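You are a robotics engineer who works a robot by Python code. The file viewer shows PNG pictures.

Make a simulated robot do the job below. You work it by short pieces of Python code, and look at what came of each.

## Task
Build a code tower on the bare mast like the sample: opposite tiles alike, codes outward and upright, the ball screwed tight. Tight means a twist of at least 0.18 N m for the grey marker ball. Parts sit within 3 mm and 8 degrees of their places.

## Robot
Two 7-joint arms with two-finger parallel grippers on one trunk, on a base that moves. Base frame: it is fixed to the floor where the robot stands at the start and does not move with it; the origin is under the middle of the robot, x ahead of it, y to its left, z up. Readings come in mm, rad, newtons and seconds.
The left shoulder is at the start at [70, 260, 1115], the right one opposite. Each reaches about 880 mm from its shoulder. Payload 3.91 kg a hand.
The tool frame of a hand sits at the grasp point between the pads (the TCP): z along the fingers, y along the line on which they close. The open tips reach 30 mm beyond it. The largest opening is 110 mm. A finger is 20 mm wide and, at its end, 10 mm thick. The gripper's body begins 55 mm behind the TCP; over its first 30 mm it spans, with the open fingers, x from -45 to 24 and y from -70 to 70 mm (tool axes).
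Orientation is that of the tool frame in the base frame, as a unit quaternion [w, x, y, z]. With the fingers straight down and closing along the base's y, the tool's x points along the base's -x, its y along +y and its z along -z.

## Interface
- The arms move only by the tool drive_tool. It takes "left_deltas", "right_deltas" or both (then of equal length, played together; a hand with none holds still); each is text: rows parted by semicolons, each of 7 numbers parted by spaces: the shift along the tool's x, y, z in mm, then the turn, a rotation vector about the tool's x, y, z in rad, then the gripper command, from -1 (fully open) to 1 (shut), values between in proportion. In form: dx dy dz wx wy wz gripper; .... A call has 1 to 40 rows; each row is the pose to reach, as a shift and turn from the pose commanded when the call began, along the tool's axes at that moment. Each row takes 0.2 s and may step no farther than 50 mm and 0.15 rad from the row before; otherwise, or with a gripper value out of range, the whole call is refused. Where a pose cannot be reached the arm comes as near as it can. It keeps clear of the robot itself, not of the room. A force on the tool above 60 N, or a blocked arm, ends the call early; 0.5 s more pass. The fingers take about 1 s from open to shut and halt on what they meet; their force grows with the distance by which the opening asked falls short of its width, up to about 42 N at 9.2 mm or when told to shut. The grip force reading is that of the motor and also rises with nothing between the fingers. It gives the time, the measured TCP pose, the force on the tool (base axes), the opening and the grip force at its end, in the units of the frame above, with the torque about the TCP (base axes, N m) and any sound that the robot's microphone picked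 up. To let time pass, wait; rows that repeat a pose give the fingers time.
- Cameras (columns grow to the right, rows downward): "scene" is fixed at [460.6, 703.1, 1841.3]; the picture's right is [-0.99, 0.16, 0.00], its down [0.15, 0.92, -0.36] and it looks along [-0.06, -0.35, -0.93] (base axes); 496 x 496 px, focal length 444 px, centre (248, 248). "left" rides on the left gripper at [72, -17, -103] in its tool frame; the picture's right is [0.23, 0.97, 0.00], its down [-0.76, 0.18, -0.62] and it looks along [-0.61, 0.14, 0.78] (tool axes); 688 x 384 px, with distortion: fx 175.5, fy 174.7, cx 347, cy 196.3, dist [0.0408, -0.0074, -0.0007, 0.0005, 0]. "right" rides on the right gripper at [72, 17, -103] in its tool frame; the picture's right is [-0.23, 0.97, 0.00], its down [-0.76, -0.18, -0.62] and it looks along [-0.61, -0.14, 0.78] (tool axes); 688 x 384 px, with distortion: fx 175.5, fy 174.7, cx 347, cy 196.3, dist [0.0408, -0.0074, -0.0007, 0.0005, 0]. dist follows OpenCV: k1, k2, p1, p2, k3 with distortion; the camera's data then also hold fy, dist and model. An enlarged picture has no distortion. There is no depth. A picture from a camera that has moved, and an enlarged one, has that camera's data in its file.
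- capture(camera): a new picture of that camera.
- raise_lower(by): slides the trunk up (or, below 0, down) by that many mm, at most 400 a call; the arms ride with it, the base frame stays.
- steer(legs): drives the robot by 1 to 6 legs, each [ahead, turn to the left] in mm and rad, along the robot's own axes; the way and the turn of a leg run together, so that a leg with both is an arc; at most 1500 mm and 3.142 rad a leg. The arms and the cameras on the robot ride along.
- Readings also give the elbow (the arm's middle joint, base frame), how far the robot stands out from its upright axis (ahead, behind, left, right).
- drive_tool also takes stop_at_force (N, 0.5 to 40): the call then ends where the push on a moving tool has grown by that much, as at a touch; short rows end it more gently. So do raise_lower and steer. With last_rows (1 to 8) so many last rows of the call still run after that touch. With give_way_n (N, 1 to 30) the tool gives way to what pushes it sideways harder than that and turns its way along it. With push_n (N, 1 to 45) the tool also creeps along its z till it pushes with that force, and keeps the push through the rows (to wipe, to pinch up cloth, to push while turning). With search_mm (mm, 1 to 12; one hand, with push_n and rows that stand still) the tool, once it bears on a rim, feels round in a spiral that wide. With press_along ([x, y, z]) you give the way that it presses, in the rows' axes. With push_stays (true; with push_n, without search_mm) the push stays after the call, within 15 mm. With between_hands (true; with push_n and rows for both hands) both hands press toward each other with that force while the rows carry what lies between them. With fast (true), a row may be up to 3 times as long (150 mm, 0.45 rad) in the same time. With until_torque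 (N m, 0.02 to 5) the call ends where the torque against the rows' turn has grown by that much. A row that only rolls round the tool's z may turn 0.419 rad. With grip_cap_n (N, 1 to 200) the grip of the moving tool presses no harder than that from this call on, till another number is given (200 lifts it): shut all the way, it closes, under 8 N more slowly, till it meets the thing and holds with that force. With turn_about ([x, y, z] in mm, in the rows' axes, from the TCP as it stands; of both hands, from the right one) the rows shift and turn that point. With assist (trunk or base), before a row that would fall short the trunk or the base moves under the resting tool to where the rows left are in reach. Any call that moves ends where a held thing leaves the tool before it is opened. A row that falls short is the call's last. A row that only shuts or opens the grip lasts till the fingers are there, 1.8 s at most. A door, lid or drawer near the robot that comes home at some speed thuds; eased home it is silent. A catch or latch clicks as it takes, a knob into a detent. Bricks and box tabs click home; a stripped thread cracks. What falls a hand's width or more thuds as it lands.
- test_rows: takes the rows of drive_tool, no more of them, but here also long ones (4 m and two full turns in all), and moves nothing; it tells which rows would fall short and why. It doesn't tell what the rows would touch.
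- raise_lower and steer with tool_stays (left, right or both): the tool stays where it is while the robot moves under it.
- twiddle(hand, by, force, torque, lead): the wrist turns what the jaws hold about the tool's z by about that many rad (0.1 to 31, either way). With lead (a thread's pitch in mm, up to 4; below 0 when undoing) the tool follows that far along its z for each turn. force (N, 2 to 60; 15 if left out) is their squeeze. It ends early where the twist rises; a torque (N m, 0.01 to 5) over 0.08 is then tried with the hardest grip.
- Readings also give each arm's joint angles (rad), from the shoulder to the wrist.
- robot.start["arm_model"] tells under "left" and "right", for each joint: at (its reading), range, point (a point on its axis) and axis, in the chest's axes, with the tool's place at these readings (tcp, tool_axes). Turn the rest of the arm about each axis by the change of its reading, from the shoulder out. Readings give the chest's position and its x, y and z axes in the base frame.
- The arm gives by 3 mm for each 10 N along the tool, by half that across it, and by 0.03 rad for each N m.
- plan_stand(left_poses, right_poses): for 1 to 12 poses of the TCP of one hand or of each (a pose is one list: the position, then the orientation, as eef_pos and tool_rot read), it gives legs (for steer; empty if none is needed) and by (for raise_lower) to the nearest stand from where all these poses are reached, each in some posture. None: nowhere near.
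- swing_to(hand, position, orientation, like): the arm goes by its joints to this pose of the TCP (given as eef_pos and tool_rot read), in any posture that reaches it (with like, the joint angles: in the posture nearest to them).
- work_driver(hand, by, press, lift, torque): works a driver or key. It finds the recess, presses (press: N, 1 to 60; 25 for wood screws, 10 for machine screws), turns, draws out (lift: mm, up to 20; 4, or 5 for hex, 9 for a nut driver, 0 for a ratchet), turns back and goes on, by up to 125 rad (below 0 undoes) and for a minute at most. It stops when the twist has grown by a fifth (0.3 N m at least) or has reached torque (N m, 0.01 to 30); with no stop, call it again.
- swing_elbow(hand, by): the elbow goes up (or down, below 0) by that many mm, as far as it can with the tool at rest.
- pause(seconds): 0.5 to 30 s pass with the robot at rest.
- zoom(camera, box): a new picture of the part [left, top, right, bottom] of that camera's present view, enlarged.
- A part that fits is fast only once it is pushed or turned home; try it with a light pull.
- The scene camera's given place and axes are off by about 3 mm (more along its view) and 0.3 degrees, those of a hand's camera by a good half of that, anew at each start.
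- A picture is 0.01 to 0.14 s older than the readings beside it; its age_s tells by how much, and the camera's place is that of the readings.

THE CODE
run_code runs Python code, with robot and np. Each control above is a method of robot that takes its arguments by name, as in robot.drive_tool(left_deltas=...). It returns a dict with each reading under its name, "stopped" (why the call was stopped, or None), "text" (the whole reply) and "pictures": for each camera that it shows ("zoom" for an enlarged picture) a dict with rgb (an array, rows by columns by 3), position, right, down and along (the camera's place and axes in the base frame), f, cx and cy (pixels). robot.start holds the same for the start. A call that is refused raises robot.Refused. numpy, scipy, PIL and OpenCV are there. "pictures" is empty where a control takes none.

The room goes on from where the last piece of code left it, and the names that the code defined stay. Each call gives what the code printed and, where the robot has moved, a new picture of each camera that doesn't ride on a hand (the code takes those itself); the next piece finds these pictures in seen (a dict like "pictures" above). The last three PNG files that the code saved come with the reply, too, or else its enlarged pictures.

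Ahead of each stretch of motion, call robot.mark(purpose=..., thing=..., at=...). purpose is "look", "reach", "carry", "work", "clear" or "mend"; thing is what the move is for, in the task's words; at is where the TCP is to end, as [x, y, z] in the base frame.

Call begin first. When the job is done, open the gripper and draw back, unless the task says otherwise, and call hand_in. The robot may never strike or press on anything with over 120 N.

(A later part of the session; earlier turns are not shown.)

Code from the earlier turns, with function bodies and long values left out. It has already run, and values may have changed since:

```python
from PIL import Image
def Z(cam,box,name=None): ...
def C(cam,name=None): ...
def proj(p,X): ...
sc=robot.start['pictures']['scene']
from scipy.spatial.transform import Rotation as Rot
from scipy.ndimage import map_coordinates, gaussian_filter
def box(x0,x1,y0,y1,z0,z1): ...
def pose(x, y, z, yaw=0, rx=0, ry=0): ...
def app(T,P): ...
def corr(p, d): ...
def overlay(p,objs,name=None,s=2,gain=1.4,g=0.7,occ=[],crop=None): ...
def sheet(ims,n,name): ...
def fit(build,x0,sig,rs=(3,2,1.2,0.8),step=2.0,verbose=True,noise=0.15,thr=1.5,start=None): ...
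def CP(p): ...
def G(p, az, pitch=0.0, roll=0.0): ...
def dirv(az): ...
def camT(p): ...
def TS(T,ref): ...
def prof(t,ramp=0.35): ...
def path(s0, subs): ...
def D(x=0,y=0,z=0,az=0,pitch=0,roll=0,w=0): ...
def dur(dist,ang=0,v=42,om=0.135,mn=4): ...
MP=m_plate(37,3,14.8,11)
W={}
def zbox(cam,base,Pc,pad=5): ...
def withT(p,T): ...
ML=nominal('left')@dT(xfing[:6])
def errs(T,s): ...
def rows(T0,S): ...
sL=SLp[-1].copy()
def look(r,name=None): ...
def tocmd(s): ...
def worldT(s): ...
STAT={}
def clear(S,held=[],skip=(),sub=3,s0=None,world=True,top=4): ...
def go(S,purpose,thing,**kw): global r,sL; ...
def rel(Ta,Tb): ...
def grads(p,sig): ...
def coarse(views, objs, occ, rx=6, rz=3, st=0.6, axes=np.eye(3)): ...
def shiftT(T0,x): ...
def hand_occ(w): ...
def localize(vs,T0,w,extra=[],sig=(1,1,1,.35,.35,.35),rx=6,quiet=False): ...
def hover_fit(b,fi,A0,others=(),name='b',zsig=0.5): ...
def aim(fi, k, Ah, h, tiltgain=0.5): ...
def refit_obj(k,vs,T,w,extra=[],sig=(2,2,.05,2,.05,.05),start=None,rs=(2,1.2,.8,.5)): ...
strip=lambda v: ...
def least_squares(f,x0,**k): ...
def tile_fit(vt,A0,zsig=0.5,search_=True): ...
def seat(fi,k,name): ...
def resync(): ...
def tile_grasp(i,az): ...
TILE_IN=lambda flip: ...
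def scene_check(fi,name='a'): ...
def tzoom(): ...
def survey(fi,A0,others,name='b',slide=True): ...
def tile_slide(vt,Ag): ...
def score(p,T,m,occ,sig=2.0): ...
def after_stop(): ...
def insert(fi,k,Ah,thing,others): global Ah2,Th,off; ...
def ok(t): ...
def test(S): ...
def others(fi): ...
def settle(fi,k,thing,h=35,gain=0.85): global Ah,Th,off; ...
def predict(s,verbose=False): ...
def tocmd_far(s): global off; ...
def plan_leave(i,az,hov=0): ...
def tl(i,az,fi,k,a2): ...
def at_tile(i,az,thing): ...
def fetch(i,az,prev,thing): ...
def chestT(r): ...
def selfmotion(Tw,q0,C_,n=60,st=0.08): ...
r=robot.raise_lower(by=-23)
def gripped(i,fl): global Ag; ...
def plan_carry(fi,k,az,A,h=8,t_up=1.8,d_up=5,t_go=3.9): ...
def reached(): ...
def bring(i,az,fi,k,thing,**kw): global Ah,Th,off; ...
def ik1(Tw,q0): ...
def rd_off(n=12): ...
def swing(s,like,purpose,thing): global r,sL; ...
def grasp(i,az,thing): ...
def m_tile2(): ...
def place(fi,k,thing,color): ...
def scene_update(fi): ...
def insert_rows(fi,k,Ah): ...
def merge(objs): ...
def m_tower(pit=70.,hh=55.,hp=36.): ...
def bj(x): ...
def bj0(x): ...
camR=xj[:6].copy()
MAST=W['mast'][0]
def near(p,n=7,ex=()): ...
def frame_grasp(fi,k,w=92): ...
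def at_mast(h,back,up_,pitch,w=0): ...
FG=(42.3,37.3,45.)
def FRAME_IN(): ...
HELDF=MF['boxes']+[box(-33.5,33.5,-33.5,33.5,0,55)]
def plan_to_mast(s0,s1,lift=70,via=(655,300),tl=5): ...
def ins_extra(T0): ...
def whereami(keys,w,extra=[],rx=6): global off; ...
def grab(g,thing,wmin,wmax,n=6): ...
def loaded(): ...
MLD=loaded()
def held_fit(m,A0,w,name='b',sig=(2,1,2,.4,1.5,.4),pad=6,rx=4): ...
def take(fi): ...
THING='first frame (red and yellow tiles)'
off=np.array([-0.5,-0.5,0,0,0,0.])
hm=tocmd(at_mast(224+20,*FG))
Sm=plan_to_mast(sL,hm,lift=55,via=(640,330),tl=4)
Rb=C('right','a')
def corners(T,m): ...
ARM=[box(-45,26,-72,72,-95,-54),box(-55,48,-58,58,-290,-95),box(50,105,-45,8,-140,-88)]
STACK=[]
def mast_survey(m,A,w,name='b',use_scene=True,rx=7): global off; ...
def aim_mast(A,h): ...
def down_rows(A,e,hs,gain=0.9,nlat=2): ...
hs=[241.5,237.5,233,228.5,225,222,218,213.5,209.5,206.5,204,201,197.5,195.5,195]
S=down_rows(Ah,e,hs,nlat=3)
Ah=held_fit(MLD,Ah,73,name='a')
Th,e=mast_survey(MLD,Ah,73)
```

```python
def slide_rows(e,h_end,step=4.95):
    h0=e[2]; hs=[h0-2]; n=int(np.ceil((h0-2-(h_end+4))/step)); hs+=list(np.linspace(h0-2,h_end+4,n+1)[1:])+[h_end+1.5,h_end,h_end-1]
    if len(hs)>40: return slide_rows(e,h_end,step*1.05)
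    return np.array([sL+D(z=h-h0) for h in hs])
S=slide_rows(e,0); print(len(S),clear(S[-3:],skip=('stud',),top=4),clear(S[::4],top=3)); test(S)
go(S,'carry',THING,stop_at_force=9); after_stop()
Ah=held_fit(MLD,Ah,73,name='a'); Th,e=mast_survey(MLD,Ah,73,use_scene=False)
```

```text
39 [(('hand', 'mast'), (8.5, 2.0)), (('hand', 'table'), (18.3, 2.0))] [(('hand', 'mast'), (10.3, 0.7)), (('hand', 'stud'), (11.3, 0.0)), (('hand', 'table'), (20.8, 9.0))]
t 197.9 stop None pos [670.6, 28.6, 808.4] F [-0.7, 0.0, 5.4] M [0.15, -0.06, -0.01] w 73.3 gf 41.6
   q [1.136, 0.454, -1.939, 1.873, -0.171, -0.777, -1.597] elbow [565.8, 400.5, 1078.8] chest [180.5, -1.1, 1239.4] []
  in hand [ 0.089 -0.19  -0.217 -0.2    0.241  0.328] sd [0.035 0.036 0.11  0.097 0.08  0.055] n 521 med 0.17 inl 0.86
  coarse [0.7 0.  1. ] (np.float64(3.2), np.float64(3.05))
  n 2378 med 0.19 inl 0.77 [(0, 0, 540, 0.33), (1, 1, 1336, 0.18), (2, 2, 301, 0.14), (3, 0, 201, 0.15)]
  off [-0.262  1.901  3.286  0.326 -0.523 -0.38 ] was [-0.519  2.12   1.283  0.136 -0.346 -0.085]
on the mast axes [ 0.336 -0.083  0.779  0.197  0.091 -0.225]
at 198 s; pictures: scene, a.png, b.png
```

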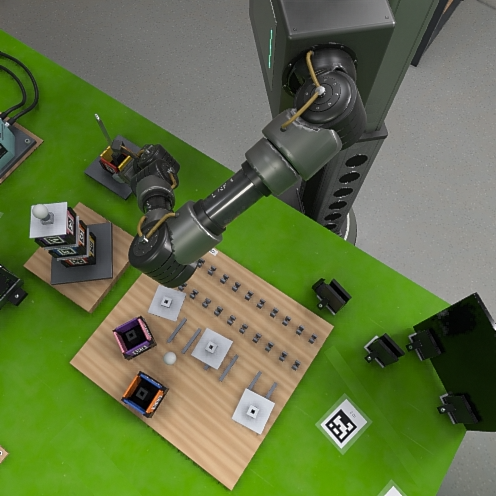

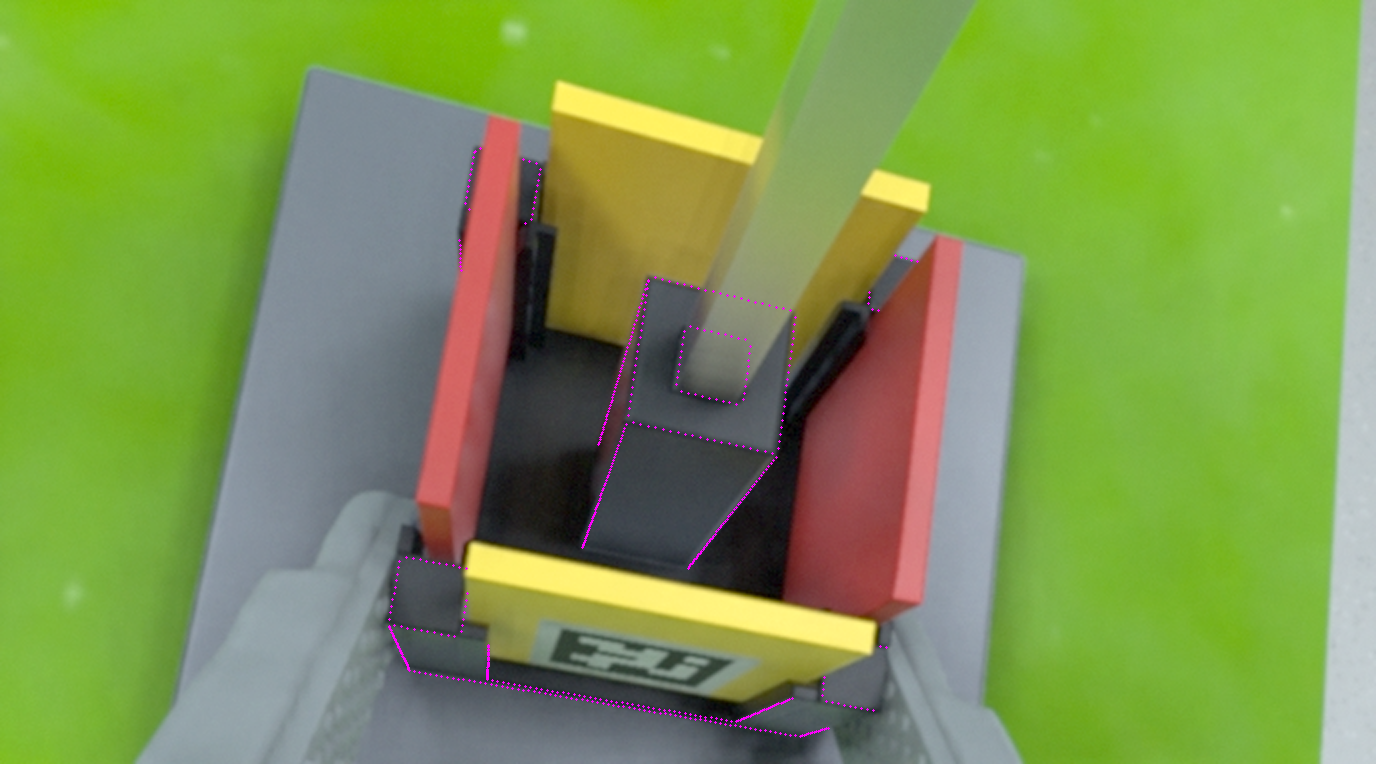

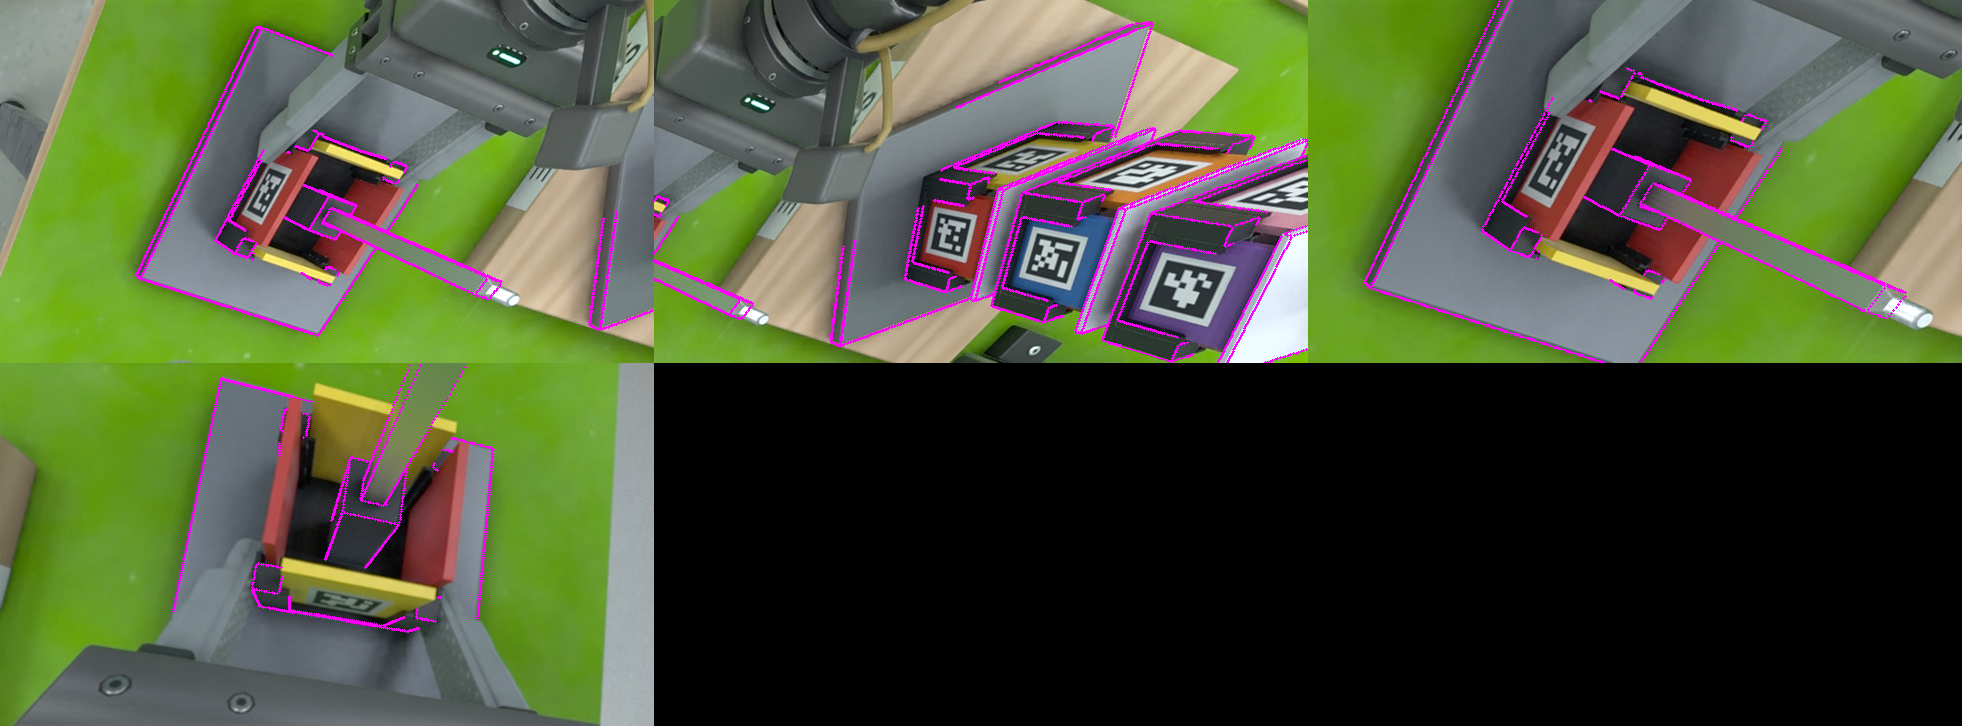

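```python
STACK.append((MAST@pose(0,0,0.3,-90),MLD)); STAT['s0']=[STACK[-1][0],HELDF]
off=np.array([-0.5,2.0,1.0,0.1,-0.3,0.])
PG=(15.8,3+1.6+25.4,55.)
PLATE_IN=np.linalg.inv(G([-PG[0],0,PG[1]],0,PG[2]))
def plate_T(pi,k): return W[pi][0]@pose(0,0,0,90*k)
def plate_grasp(pi,k,w=36):
    T=plate_T(pi,k)@np.linalg.inv(PLATE_IN); az=np.degrees(np.arctan2(T[1,2],T[0,2])); return np.r_[TS(T,[0,0,0,az,55,0]),w]
for pi,k in ((15,3),(16,3),(16,0),(17,3),(17,0)):
    g=plate_grasp(pi,k); print(pi,k,g,clear([g+D(z=50),g],world=False,top=4,sub=10))
def plan_from_mast(wopen,g,hov,top=None,back=45,via=None):
    o=sL.copy(); o[6]=wopen; hv=tocmd(g+D(z=hov)); d=hv-o; bk=-dirv(sL[3])*back
    top=max(top or 0,o[2]+back*0.8)
    n=dur(np.hypot(*(d[:2]-bk[:2])),np.linalg.norm(d[3:6]),v=38)
    S=path(o,[(0,5,D(bk[0],bk[1],top-o[2])),(2.5,n,d*[1,1,0,1,1,1,0]-D(bk[0],bk[1])),(4.5,6,D(w=d[6])),(2.5+n*0.3,n*0.7+1,D(z=hv[2]-top))])
    return o,S
o,S=plan_from_mast(88,plate_grasp(15,3),28); print(len(S),clear(np.vstack([o,S]),top=6)); test(np.vstack([o,S])); print(rows.mx)
```

```text
15 3 [601.833 417.341 794.923 -27.417  55.      0.     36.   ] [(('hand', 15), (1.6, 1.0)), (('hand', 'board'), (4.6, 1.0)), (('hand', 'table'), (10.0, 1.0)), (('hand', 'rack10'), (11.0, 1.0))]
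16 3 [511.287 545.761 802.388 -38.22   47.236   1.08   36.   ] [(('hand', 16), (1.6, 1.0)), (('hand', 'board'), (9.2, 1.0)), (('hand', 'rail3'), (10.1, 1.0)), (('hand', 'table'), (14.7, 1.0))]
16 0 [513.837 523.696 799.956  51.927  56.09    7.762  36.   ] [(('hand', 16), (1.6, 1.0)), (('hand', 'rail3'), (5.1, 1.0)), (('hand', 'rack9'), (5.9, 1.0)), (('hand', 'board'), (6.4, 1.0))]
17 3 [437.845 704.228 800.974 -35.775  53.814  -7.263  36.   ] [(('hand', 17), (1.6, 1.0)), (('hand', 'rail5'), (5.5, 1.0)), (('hand', 'board'), (6.9, 1.0)), (('hand', 'table'), (12.4, 1.0))]
17 0 [441.474 682.244 802.647  54.075  47.735   1.176  36.   ] [(('hand', 17), (1.6, 1.0)), (('hand', 'board'), (9.6, 1.0)), (('hand', 'table'), (15.0, 1.0)), (('hand', 'rail5'), (17.2, 1.0))]
16 [(('hand', 's0'), (6.3, 2.3)), (('hand', 'mast'), (8.1, 0.0)), (('hand', 'table'), (17.9, 0.0)), (('hand', 15), (19.1, 16.0)), (('hand', 'rack11'), (24.1, 12.7)), (('hand', 'rack10'), (28.7, 15.7))]
[38.106, 0.037]
at 198 s; pictures: scene
```

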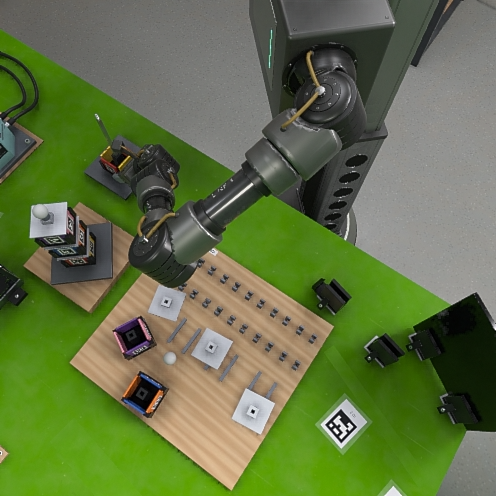

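```python
import inspect
print('sL',np.round(sL,2),'off',np.round(off,2))
print('o',np.round(o,1))
print('S',np.round(np.array(S),1))
print(list(W.keys()),list(STAT.keys()))
```

```text
sL [672.32  29.81 804.84 -44.56  44.76  -0.39   0.  ] off [-0.5  2.   1.   0.1 -0.3  0. ]
o [672.3  29.8 804.8 -44.6  44.8  -0.4  88. ]
S [[670.8  31.3 806.6 -44.6  44.8  -0.4  88. ]
 [662.5  39.5 815.9 -44.6  44.8  -0.4  88. ]
 [650.   52.1 829.8 -44.5  44.8  -0.4  88. ]
 [640.7  70.2 839.1 -44.1  45.1  -0.4  88. ]
 [636.2  99.6 840.8 -42.7  45.8  -0.4  87.8]
 [632.2 137.  840.8 -40.9  46.9  -0.4  83.3]
 [628.1 174.7 840.7 -39.1  48.   -0.3  70.5]
 [624.1 212.5 839.6 -37.2  49.   -0.3  53.5]
 [620.  250.3 837.2 -35.4  50.1  -0.3  40.7]
 [616.  288.1 834.3 -33.6  51.2  -0.3  36.2]
 [611.9 325.9 831.5 -31.8  52.2  -0.3  36. ]
 [607.9 363.7 828.7 -29.9  53.3  -0.3  36. ]
 [604.3 396.8 825.8 -28.3  54.3  -0.2  36. ]
 [602.6 413.2 823.3 -27.5  54.7  -0.2  36. ]
 [602.3 415.3 822.1 -27.4  54.8  -0.2  36. ]
 [602.3 415.3 821.9 -27.4  54.8  -0.2  36. ]]
[12, 13, 15, 16, 17, 'mast', 'sample'] ['rack0', 'rack1', 'rack2', 'rack3', 'rack4', 'rack5', 'rack6', 'rack7', 'rack8', 'rack9', 'rack10', 'rack11', 'rail0', 'rail1', 'rail2', 'rail3', 'rail4', 'rail5', 'board', 'table', 'pedestal', 'ball', 'stud', 'in13_2', 'in13_1', 'in13_3', 'in13_0', 'in12_2', 'in12_1', 'in12_3', 'in12_0', 's0']
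at 198 s; pictures: none, as the robot has not moved
```

```python
test(np.vstack([o,S]))
go(o,'clear','first frame'); reached()
go(S,'reach','first plate'); reached()
T=whereami(near(sL,5),36)
v,ob,oc=localize.bd(); print([q['key'] for q in v])
sheet([overlay(q,ob,None,s=0.95,occ=oc,gain=1.4,g=0.7) for q in v],3,'a')
```

```text
t 199.5 stop None pos [670.7, 28.6, 808.2] F [-0.5, -0.7, -0.4] M [0.03, -0.01, -0.02] w 88.6 gf 0.1
   q [1.138, 0.452, -1.939, 1.874, -0.173, -0.778, -1.595] elbow [565.8, 400.5, 1078.8] chest [183.1, -0.3, 1238.1] []
t 203.1 stop None pos [599.5, 415.9, 822.4] F [-0.1, -0.2, -0.1] M [-0.04, 0.0, 0.02] w 36.0 gf 0.0
   q [0.894, 1.372, -2.007, 1.96, 0.435, -0.166, -2.026] elbow [320.1, 625.4, 1165.8] chest [181.9, -1.0, 1239.3] []
  coarse [-2.4  2.4 -1. ] (np.float64(2.92), np.float64(2.42)) fit n 546 med 0.20 inl 0.91 [(15, 0.18), (12, 0.18), (13, 0.27)]
  off [-3.005  4.444  0.755  0.144 -0.186 -0.104] was [-0.5  2.   1.   0.1 -0.3  0. ]
[15, 12, 16, 13, 17]
at 203 s; pictures: scene, a.png
```

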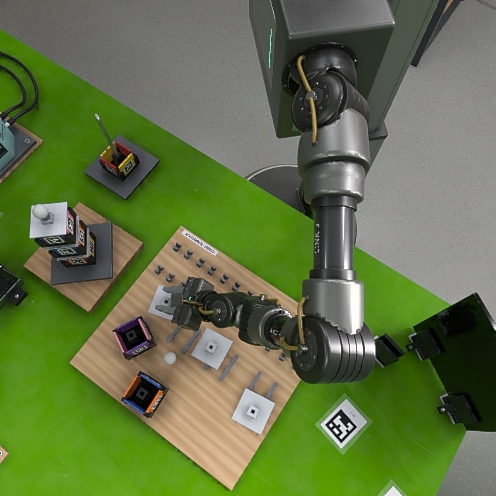

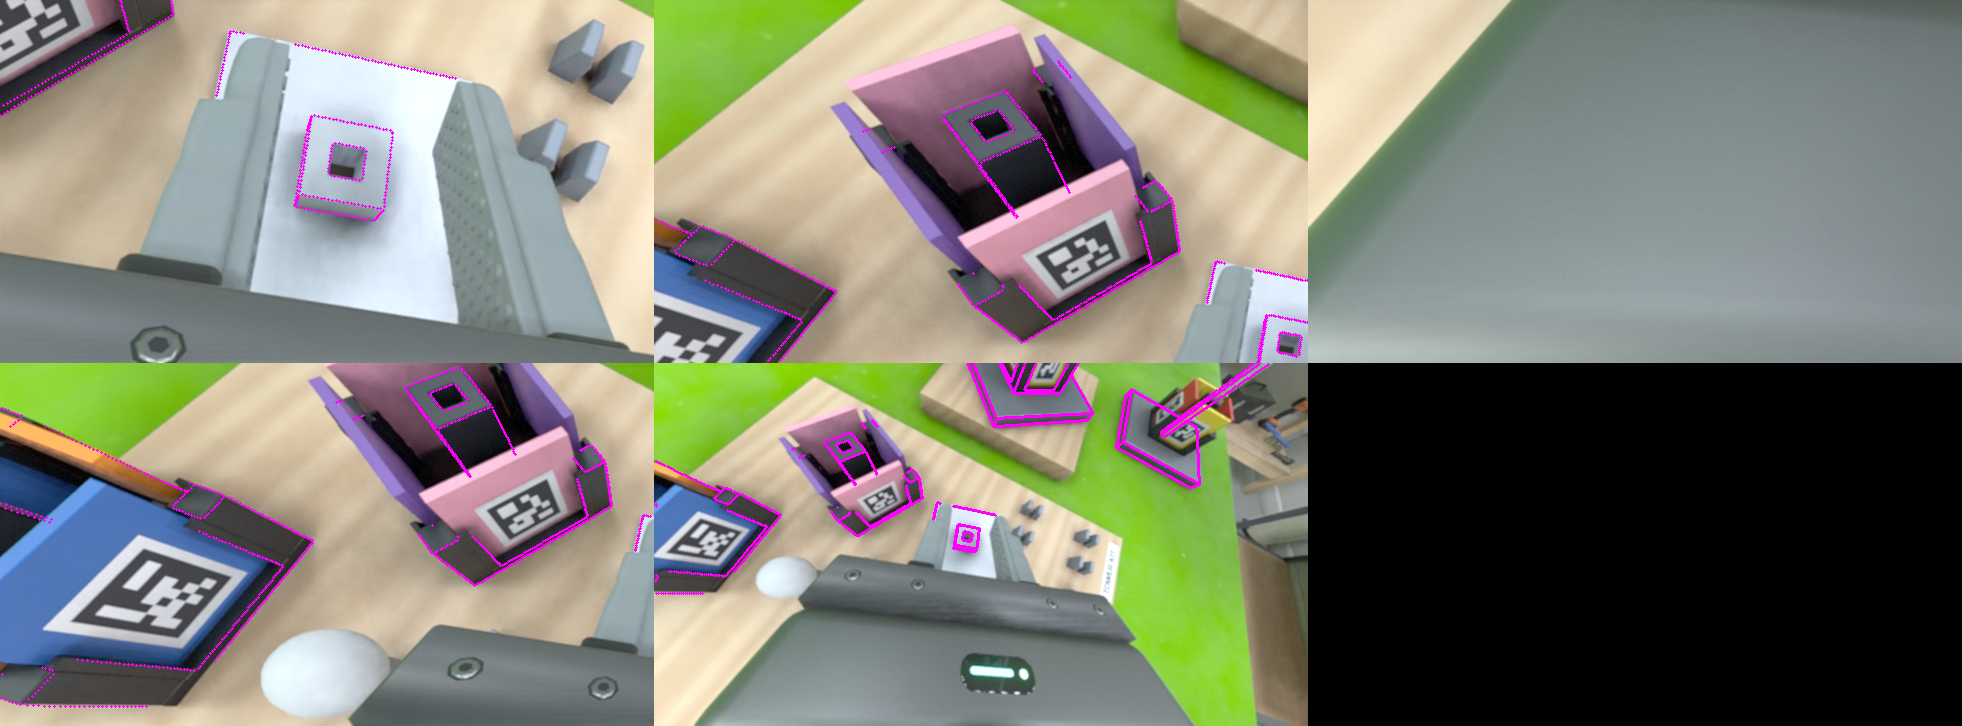

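```python
print(np.round(W[15][0],3))
Tn=refit_obj(15,[v[0]],T,36,sig=(2,2,.7,2,.3,.3)); print(rel(W[15][0],Tn))
W[15][0]=Tn
g=plate_grasp(15,3); print('g',g, 'cmd',tocmd(g),'sL',sL)
gc=tocmd(g); d=gc-sL; d[6]=0
A=path(sL,[(0,5,d*[0,0,1,0,0,0,0]),(0,3,d*[1,1,0,1,1,1,0])]); print(clear(A,top=8))
```

```text
[[  0.46   -0.888   0.    615.858]
 [  0.888   0.46    0.    410.066]
 [  0.      0.      1.    764.923]
 [  0.      0.      0.      1.   ]]
n 175 med|e| 0.10 inl 0.95
  moved [ 0.108  0.396  0.723  0.033 -0.253 -0.119]
[ 0.108  0.396  0.723 -0.253 -0.119  0.033]
g [601.381 417.617 795.576 -27.384  55.253   0.119  36.   ] cmd [604.386 413.173 794.821 -27.279  55.154  -0.095  36.   ] sL [602.333 415.341 821.923 -27.417  54.78   -0.227  36.   ]
[(('hand', 15), (1.6, 4.0)), (('hand', 'board'), (5.3, 4.0)), (('hand', 'table'), (10.7, 4.0)), (('hand', 'rack10'), (11.3, 4.0)), (('hand', 'rack9'), (11.9, 4.0)), (('hand', 'rail1'), (17.6, 4.0)), (('hand', 'rack11'), (23.1, 4.0)), (('hand', 16), (25.0, 4.0))]
at 203 s; pictures: none, as the robot has not moved
```

```python
grab(g,'first plate',18,24,n=4)
Ap=held_fit(MP,PLATE_IN,r['left_grip_width']+1,name='b')
print(rel(PLATE_IN,Ap))
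```

```text
[(('hand', 15), (1.6, 3.0)), (('hand', 'board'), (5.3, 3.0)), (('hand', 'table'), (10.7, 3.0)), (('hand', 'rack10'), (11.3, 3.0))]
t 204.7 stop None pos [601.1, 411.8, 797.1] F [1.6, 1.4, 1.0] M [-0.02, -0.02, -0.02] w 21.4 gf 42.1
   q [0.834, 1.306, -2.011, 1.883, 0.51, -0.15, -2.03] elbow [333.1, 618.4, 1143.4] chest [181.9, -0.9, 1239.3] []
  in hand [-1.189 -0.259 -0.543 -0.016  0.439 -1.098] sd [0.046 0.044 0.109 0.103 0.095 0.053] n 296 med 0.02 inl 0.99
[-1.342 -0.263 -0.542 -0.016  0.439 -1.098]
at 205 s; pictures: scene, b.png
```

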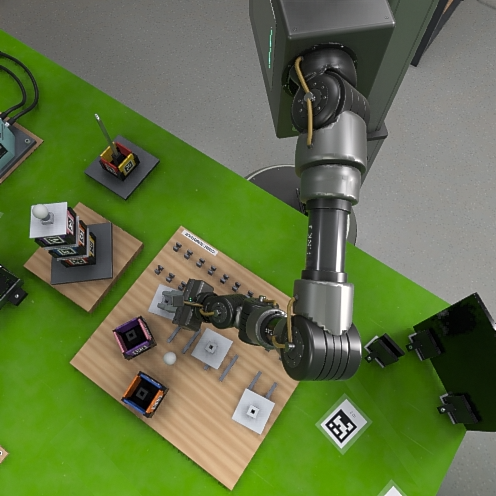

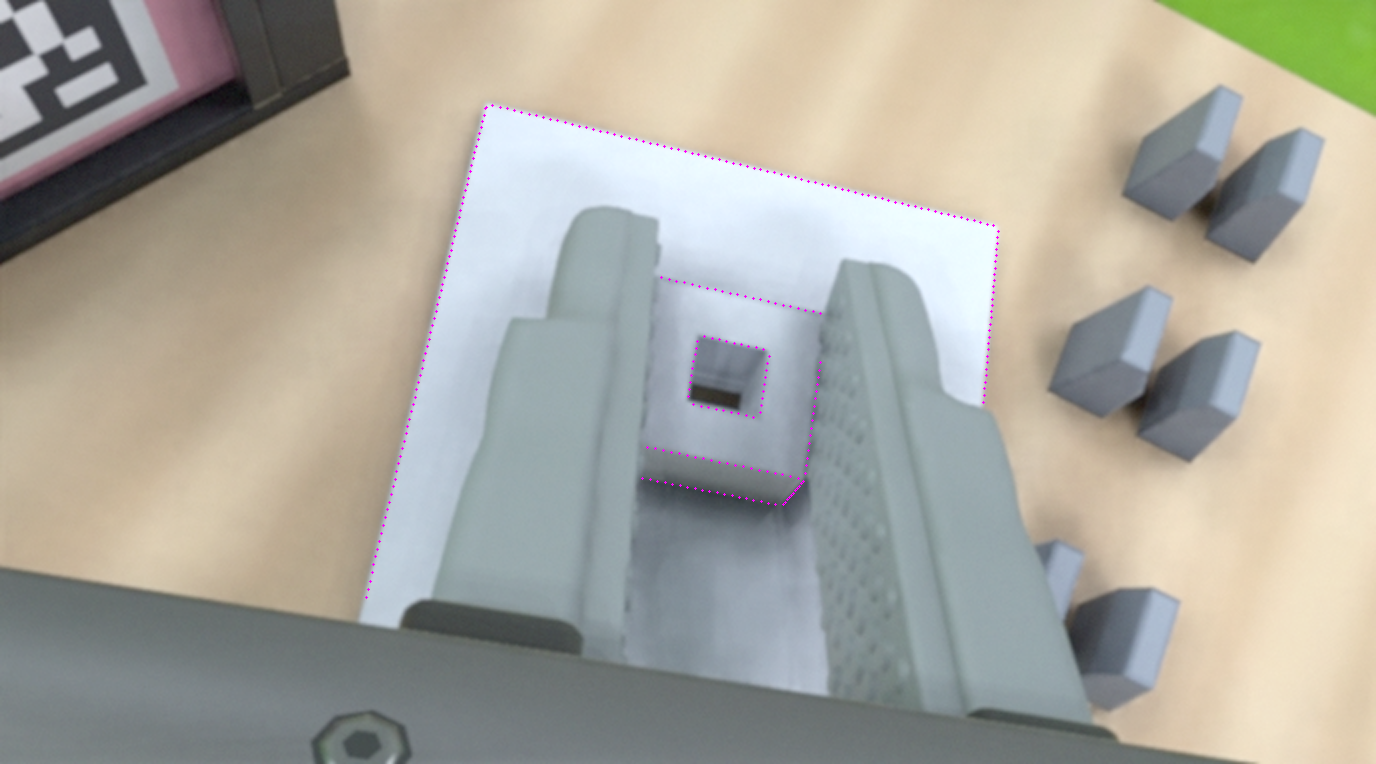

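```python
W15=W.pop(15)
def hover_cmd(A,h,offm):
    global off
    o_=off.copy(); off=np.array(offm,float); ref=at_mast(h,*PG)
    T=MAST@pose(0,0,h,-90)@np.linalg.inv(A); T[:3,3]-=off[:3]; T[:3,:3]=Rot.from_rotvec(-np.radians(off[3:6])).as_matrix()@T[:3,:3]
    s=np.r_[TS(T,ref),0]; off=o_; return s
OFFM=[-0.6,2.2,0.6,0.1,-0.3,0]
hv=hover_cmd(Ap,238,OFFM); print(hv)
S=plan_to_mast(sL,hv,lift=50,via=(640,240),tl=4)
print(np.round(S,1))
Sw=S.copy(); Sw[:,6]=22
print(clear(Sw,held=[(Ap,MP['boxes'])],top=10)); test(S)
```

```text
[ 691.979    9.806 1037.152  -42.648   55.286   -0.265    0.   ]
[[ 604.4  413.2  797.3  -27.3   55.2   -0.1    0. ]
 [ 604.4  413.2  810.1  -27.3   55.2   -0.1    0. ]
 [ 604.6  412.3  829.5  -27.3   55.2   -0.1    0. ]
 [ 606.2  403.6  842.4  -27.8   55.2   -0.1    0. ]
 [ 610.4  381.9  844.8  -29.    55.2   -0.1    0. ]
 [ 616.9  349.6  844.8  -30.7   55.2   -0.1    0. ]
 [ 624.2  314.3  846.4  -32.5   55.2   -0.2    0. ]
 [ 631.6  279.1  857.9  -34.3   55.2   -0.2    0. ]
 [ 639.2  243.9  883.   -36.1   55.2   -0.2    0. ]
 [ 646.8  208.7  916.6  -37.8   55.2   -0.2    0. ]
 [ 654.6  173.6  951.1  -39.6   55.3   -0.2    0. ]
 [ 662.5  138.5  985.6  -41.2   55.3   -0.2    0. ]
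 [ 670.4  103.4 1015.3  -42.3   55.3   -0.3    0. ]
 [ 678.5   68.3 1032.4  -42.6   55.3   -0.3    0. ]
 [ 685.6   37.2 1037.1  -42.6   55.3   -0.3    0. ]
 [ 690.2   17.5 1037.2  -42.6   55.3   -0.3    0. ]
 [ 691.9   10.3 1037.2  -42.6   55.3   -0.3    0. ]
 [ 692.     9.8 1037.2  -42.6   55.3   -0.3    0. ]]
[(('load', 'board'), (2.4, 0.0)), (('load', 'rack10'), (2.9, 0.7)), (('hand', 'board'), (7.7, 0.0)), (('load', 'table'), (7.8, 0.0)), (('load', 'stud'), (10.1, 13.3)), (('load', 'rail0'), (12.1, 0.0)), (('hand', 'table'), (13.1, 0.0)), (('load', 'rack11'), (13.5, 0.7)), (('hand', 'rack9'), (14.4, 0.0)), (('load', 12), (17.8, 0.3))]
at 205 s; pictures: scene
```

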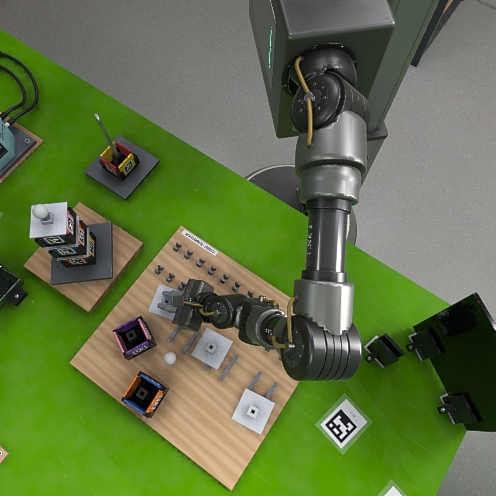

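```python
def plan_to_mast(s0,s1,lift=70,via=(655,300),tl=5,z0=0.14,zl=0.6):
    d=s1-s0; d[6]=0; P=np.array([s0[:2],via,s1[:2]]); c=2*P[1]-(P[0]+P[2])/2
    u=np.linspace(0,1,200); Bz=(1-u)[:,None]**2*P[0]+2*(u*(1-u))[:,None]*c+u[:,None]**2*P[2]; Ls=np.r_[0,np.cumsum(np.linalg.norm(np.diff(Bz,axis=0),axis=1))]
    n=max(Ls[-1]/34+4,np.radians(abs(d[3]))/0.11+3); t0=tl-1.8
    S=path(s0,[(0,tl+1,D(z=lift),0.5),(t0,n*0.8,d*[0,0,0,1,1,1,0],0.3),(t0+n*z0,n*zl,D(z=d[2]-lift),0.4),(t0,n,D())])
    s=prof((np.arange(1,len(S)+1)-t0)/n,4/n)*Ls[-1]; S[:,0]=np.interp(s,Ls,Bz[:,0]); S[:,1]=np.interp(s,Ls,Bz[:,1]); return S
S=plan_to_mast(sL,hv,lift=50,via=(640,240),tl=4.4)
Sw=S.copy(); Sw[:,6]=22
c=clear(Sw,held=[(Ap,MP['boxes'])],top=10); print(c); test(S)
go(S,'carry','first plate'); reached()
Ap2=held_fit(MP,Ap,r['left_grip_width']+1,name='a'); print(rel(Ap,Ap2))
T,e=mast_survey(MP,Ap2,22)
```

```text
[(('load', 'board'), (1.9, 0.0)), (('load', 'rack10'), (2.9, 1.0)), (('hand', 'board'), (7.2, 0.0)), (('load', 'table'), (7.4, 0.0)), (('load', 'rail0'), (12.1, 0.0)), (('load', 'stud'), (12.1, 15.7)), (('hand', 'table'), (12.7, 0.0)), (('load', 'rack11'), (13.5, 1.0)), (('hand', 'rack9'), (13.9, 0.0)), (('hand', 'rack10'), (17.7, 0.0))]
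t 208.7 stop None pos [691.2, 8.5, 1038.4] F [0.1, 0.5, -0.7] M [-0.02, 0.01, 0.01] w 21.3 gf 42.2
   q [1.714, 0.408, -1.906, 2.213, -0.585, -0.824, -0.866] elbow [607.7, 387.1, 1277.0] chest [181.4, 0.9, 1237.0] []
  in hand [-0.113 -0.1    0.618  0.212  0.101  0.414] sd [0.056 0.05  0.126 0.111 0.107 0.059] n 277 med 0.04 inl 0.97
[-0.148 -0.026  0.618  0.212  0.101  0.414]
  coarse [ 2.8 -3.5 -1. ] (np.float64(3.17), np.float64(2.71))
  n 1451 med 0.20 inl 0.76 [(0, 0, 547, 0.24), (0, 2, 360, 0.23), (1, 1, 218, 0.15), (2, 3, 182, 0.14), (3, 1, 80, 0.12), (4, 0, 33, 0.09), (5, 3, 31, 0.06)]
  off [-0.691  0.096  0.154  0.311 -0.38   0.12 ] was [-3.005  4.444  0.755  0.144 -0.186 -0.104]
on the mast axes [  1.195  -1.47  238.15    0.42    0.189   0.534]
at 209 s; pictures: scene, a.png, b.png
```

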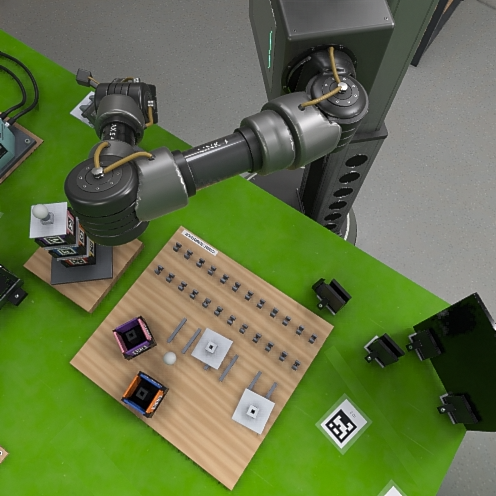

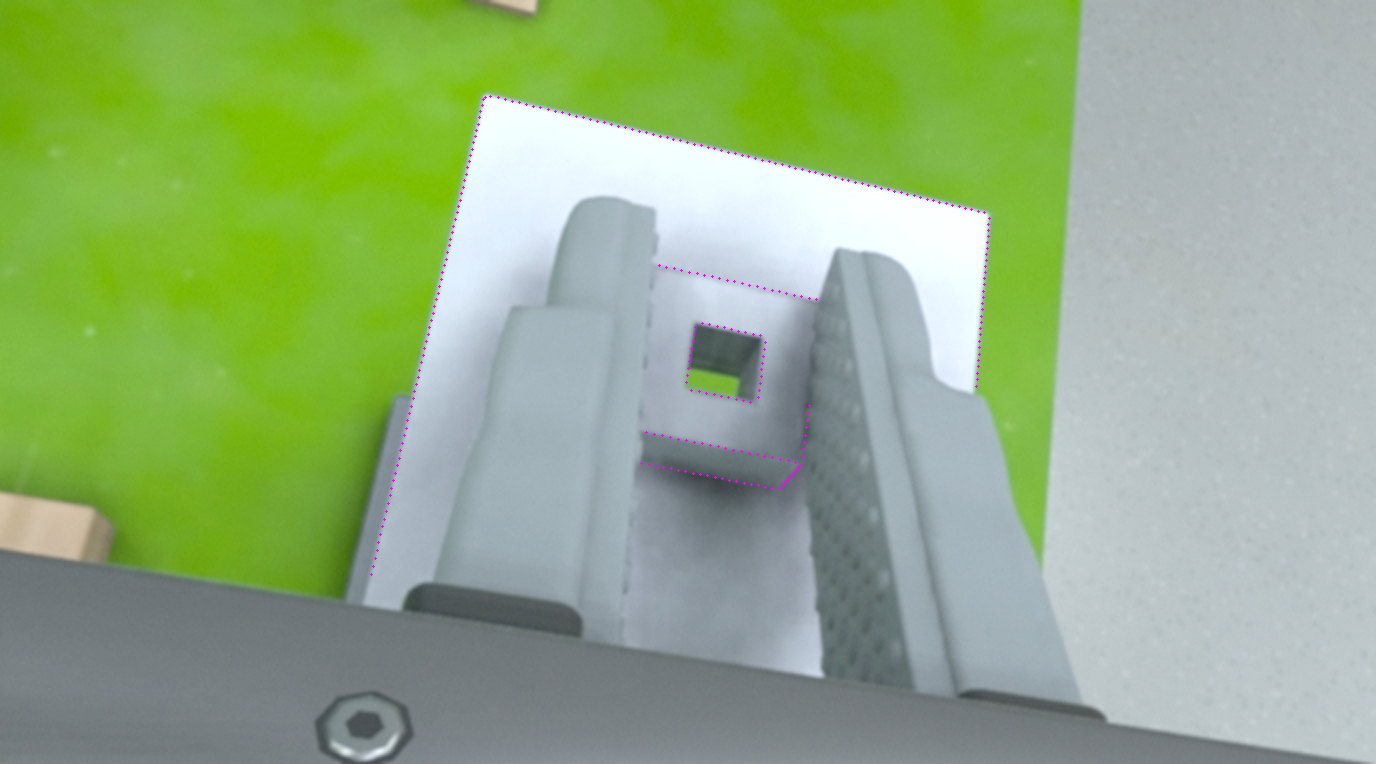

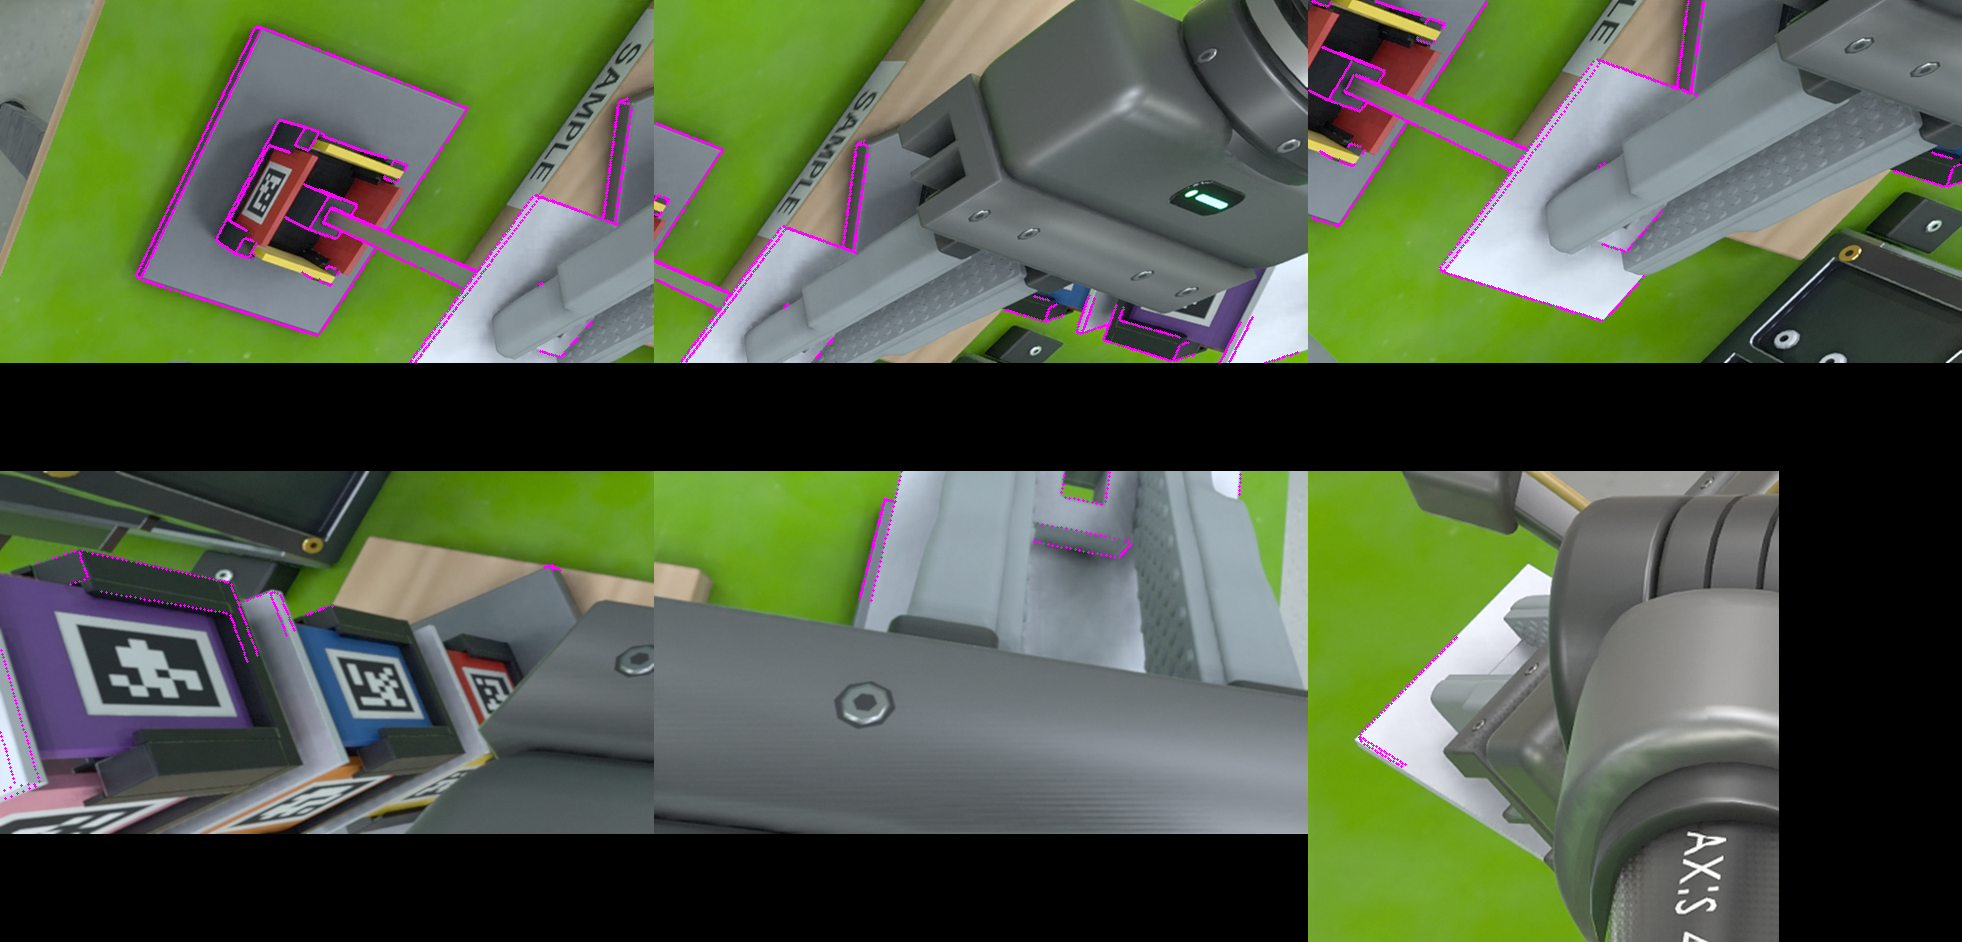

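```python
off0=off.copy(); res=[]
for st in ([-0.6,2.2,0.6,0.1,-0.3,0],[-0.6,0,0.6,0.1,-0.3,0],[0.5,1,0,0.1,-0.3,0]):
    off=np.array(st,float); T,e=mast_survey(MP,Ap2,22,name=None,rx=4); res.append(np.r_[off,e])
print(np.round(res,2))
v=mast_survey.v
Image.fromarray(overlay(v[-1],[(T@Ap2,MP)],None,s=2.4,gain=1.0,g=1.0)).save('a.png')
```

```text
coarse [ 0.9 -1.2 -1. ] (np.float64(3.17), np.float64(3.02))
  n 1480 med 0.19 inl 0.76 [(0, 0, 549, 0.25), (0, 2, 361, 0.24), (1, 1, 211, 0.16), (2, 3, 183, 0.13), (3, 1, 116, 0.1), (4, 0, 30, 0.04), (5, 3, 30, 0.06)]
  off [-0.609 -0.041  0.465  0.564 -0.182  0.068] was [-0.6  2.2  0.6  0.1 -0.3  0. ]
on the mast axes [  1.183  -1.501 238.382   0.467   0.506   0.482]
  coarse [ 0.2  0.9 -1. ] (np.float64(3.34), np.float64(2.9))
  n 1436 med 0.18 inl 0.76 [(0, 0, 546, 0.23), (0, 2, 359, 0.24), (1, 1, 217, 0.14), (2, 3, 182, 0.13), (3, 1, 75, 0.11), (4, 0, 32, 0.14), (5, 3, 25, 0.03)]
  off [-1.095 -0.029  0.213  0.22  -0.552  0.145] was [-0.6  0.   0.6  0.1 -0.3  0. ]
on the mast axes [  1.086  -1.806 238.257   0.472   0.001   0.559]
  coarse [-1.2 -0.5  0. ] (np.float64(3.39), np.float64(2.86))
  n 1444 med 0.21 inl 0.75 [(0, 0, 544, 0.25), (0, 2, 363, 0.25), (1, 1, 218, 0.14), (2, 3, 180, 0.17), (3, 1, 78, 0.15), (4, 0, 29, 0.25), (5, 3, 32, 0.06)]
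  off [-0.632  0.365 -0.175 -0.013 -0.588  0.213] was [ 0.5  1.   0.   0.1 -0.3  0. ]
on the mast axes [  1.247  -1.259 237.917   0.328  -0.186   0.627]
[[ -0.61  -0.04   0.47   0.56  -0.18   0.07   1.18  -1.5  238.38   0.47   0.51   0.48]
 [ -1.1   -0.03   0.21   0.22  -0.55   0.14   1.09  -1.81 238.26   0.47   0.     0.56]
 [ -0.63   0.36  -0.17  -0.01  -0.59   0.21   1.25  -1.26 237.92   0.33  -0.19   0.63]]
at 209 s; pictures: a.png
```

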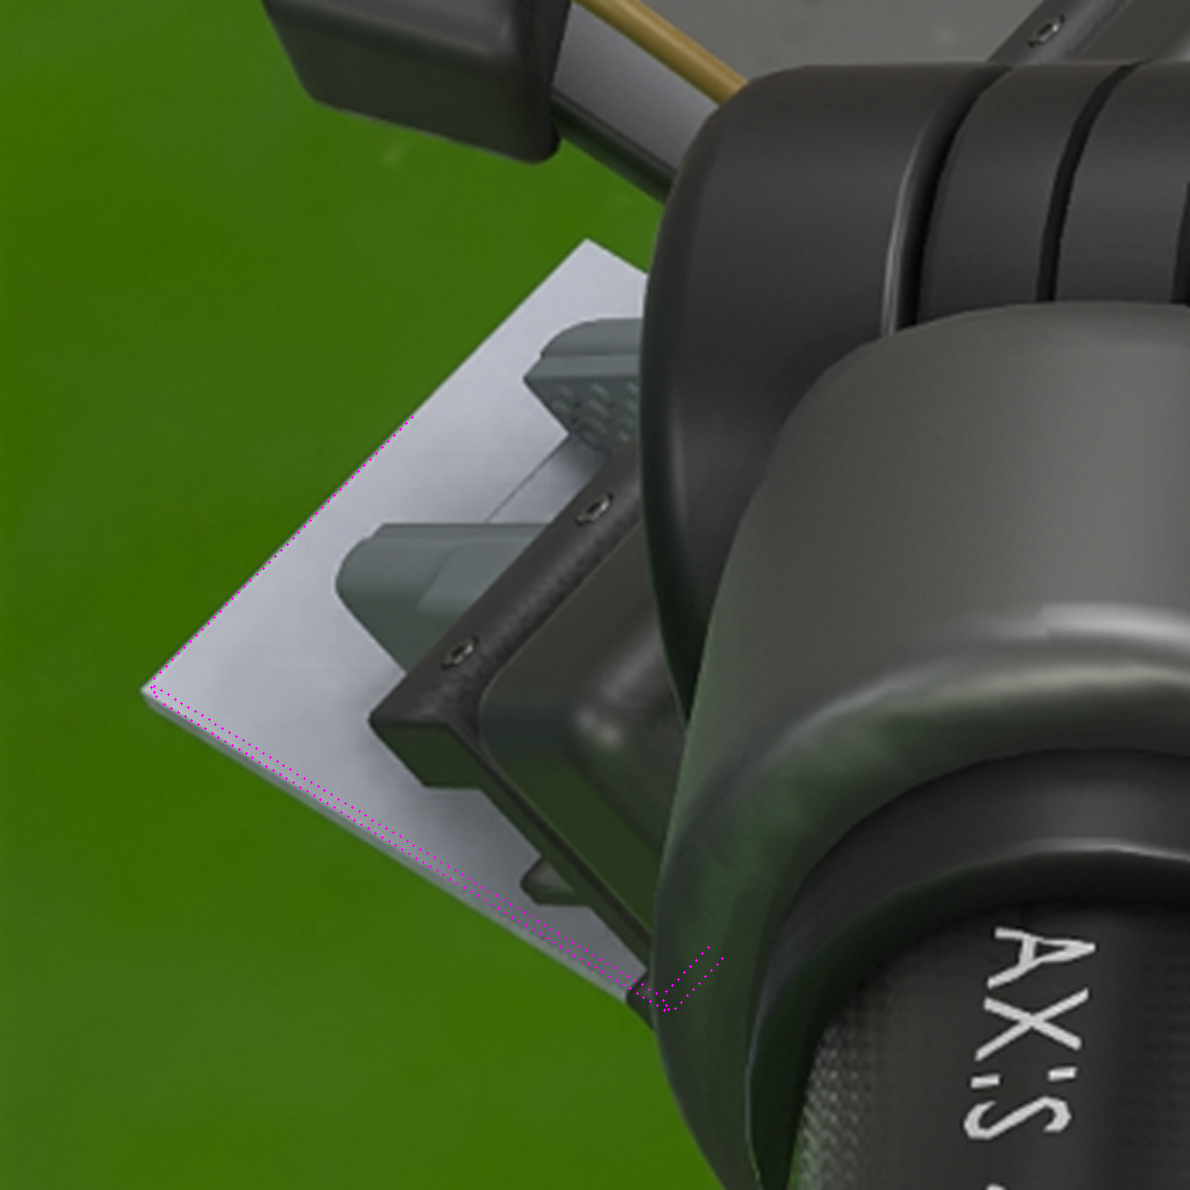

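```python
def edge_prof(p,T,P0,P1,dirn,rng=4,n=25):
    # mean profile across an edge, in mm along dirn (object axes)
    ds=np.arange(-rng,rng+1e-6,0.1); g=p['rgb'].astype(float).mean(2); out=[]
    for d in ds:
        P=app(T,np.linspace(P0,P1,n)+d*np.array(dirn)); uv=proj(p,P); out.append(map_coordinates(g,[uv[:,1],uv[:,0]],order=1).mean())
    out=np.array(out); gr=np.gradient(gaussian_filter(out,1.0))
    pk=[(round(ds[i],1),round(gr[i],1)) for i in range(1,len(ds)-1) if abs(gr[i])>abs(gr[i-1]) and abs(gr[i])>=abs(gr[i+1]) and abs(gr[i])>1.0]
    return pk
Tp=T@Ap2
print('scene: left top edge',edge_prof(v[-1],Tp,[35,37,3],[-25,37,3],[0,1,0]))
print('scene: front top edge',edge_prof(v[-1],Tp,[37,35,3],[37,-35,3],[1,0,0]))
print('right: right top edge',edge_prof(v[2],Tp,[35,-37,3],[-25,-37,3],[0,1,0]))
print('right: front top edge',edge_prof(v[2],Tp,[37,35,3],[37,-35,3],[1,0,0]))
print('right: left top edge',edge_prof(v[2],Tp,[35,37,3],[15,37,3],[0,1,0]))
print('right: back top edge',edge_prof(v[2],Tp,[-37,-35,3],[-37,-15,3],[1,0,0]))
Tm=MAST@pose(0,0,0,-90)
for q,nm in ((v[-1],'scene'),(v[2],'right'),(v[3],'left')): print(nm,app(np.linalg.inv(Tm),[q['position']]))
# the stud and mast in the earlier scene picture
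zs=Z('scene',[80,100,130,150])
```

```text
scene: left top edge [(np.float64(1.3), np.float64(-5.7)), (np.float64(2.6), np.float64(-7.0))]
scene: front top edge [(np.float64(0.2), np.float64(-18.5))]
right: right top edge [(np.float64(-2.5), np.float64(9.5)), (np.float64(-0.4), np.float64(3.4)), (np.float64(0.3), np.float64(-1.1))]
right: front top edge [(np.float64(0.1), np.float64(-17.7))]
right: left top edge [(np.float64(-0.6), np.float64(-11.8))]
right: back top edge [(np.float64(-0.2), np.float64(7.9))]
scene [[-658.64   339.424 1071.37 ]]
right [[ -19.581 -303.318  562.497]]
left [[-56.555  15.781 382.315]]
at 209 s; pictures: 934_zoom.png
```

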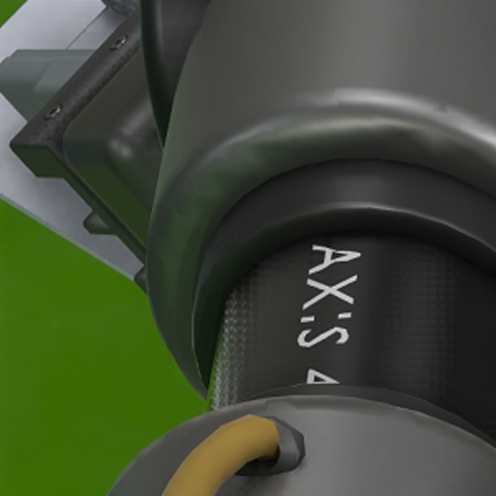

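```python
off=np.array([-0.35,0.65,-0.2,0.2,-0.4,0.12]); e=rel(MAST@pose(0,0,0,-90),worldT(sL)@Ap2); print(e)
hs=[235.5,232,228.5,225.5,223,220,215.5,211.5,208.5,206,203.5,200,196,192,190,189.5]
S=down_rows(Ap2,e,hs,gain=1.0,nlat=3); print(np.round(S[[0,1,2,-1]],2)); test(S)
go(S,'carry','first plate',stop_at_force=5); after_stop(); print(r['text'][:600])
b=withT(look(r),ML); z=zbox('left',b,app(Ap2,[[a,b_,c] for a in (-20,20) for b_ in (-20,20) for c in (0,35)]))
Image.fromarray(overlay(withT(z,ML),[(Ap2,MP)],None,s=2,gain=1.2,g=0.8)).save('a.png')
```

```text
[  1.106  -0.869 237.819   0.353   0.097   0.534]
[[ 691.97   10.36 1034.82  -42.83   55.32   -0.38    0.  ]
 [ 691.97   10.91 1031.32  -43.     55.35   -0.5     0.  ]
 [ 691.97   11.46 1027.81  -43.18   55.38   -0.62    0.  ]
 [ 691.97   11.46  988.81  -43.18   55.38   -0.62    0.  ]]
t 212.1 stop None pos [689.8, 11.7, 991.0] F [0.3, -2.1, 1.0] M [0.0, -0.04, 0.0] w 21.3 gf 41.6
   q [1.539, 0.456, -1.909, 2.164, -0.403, -0.866, -1.143] elbow [601.6, 402.8, 1215.5] chest [181.8, -0.5, 1236.6] []
time: 212.1
left_eef_pos: [689.8, 11.7, 991.0]
left_tool_rot: [0.178, 0.823, -0.324, 0.431]
left_contact_force: [0.3, -2.1, 1.0]
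left_wrist_torque: [0.0, -0.04, 0.0]
left_grip_width: 21.3
left_finger_force: 41.6
left_joint angles: [1.539, 0.456, -1.909, 2.164, -0.403, -0.866, -1.143]
left_elbow: [601.6, 402.8, 1215.5]
right_eef_pos: [543.1, -240.7, 1230.4]
right_tool_rot: [-0.002, 0.131, 0.991, -0.001]
right_contact_force: [0.6, -0.4, -0.3]
right_wrist_torque: [0.03, -0.02, -0.02]
right_grip_width: 110.2
right_finger_force: 0.0
right_joint angles: [2.578, 0.656, -1.901, 2.288, -1.279, 0.798, -
at 212 s; pictures: scene, a.png
```

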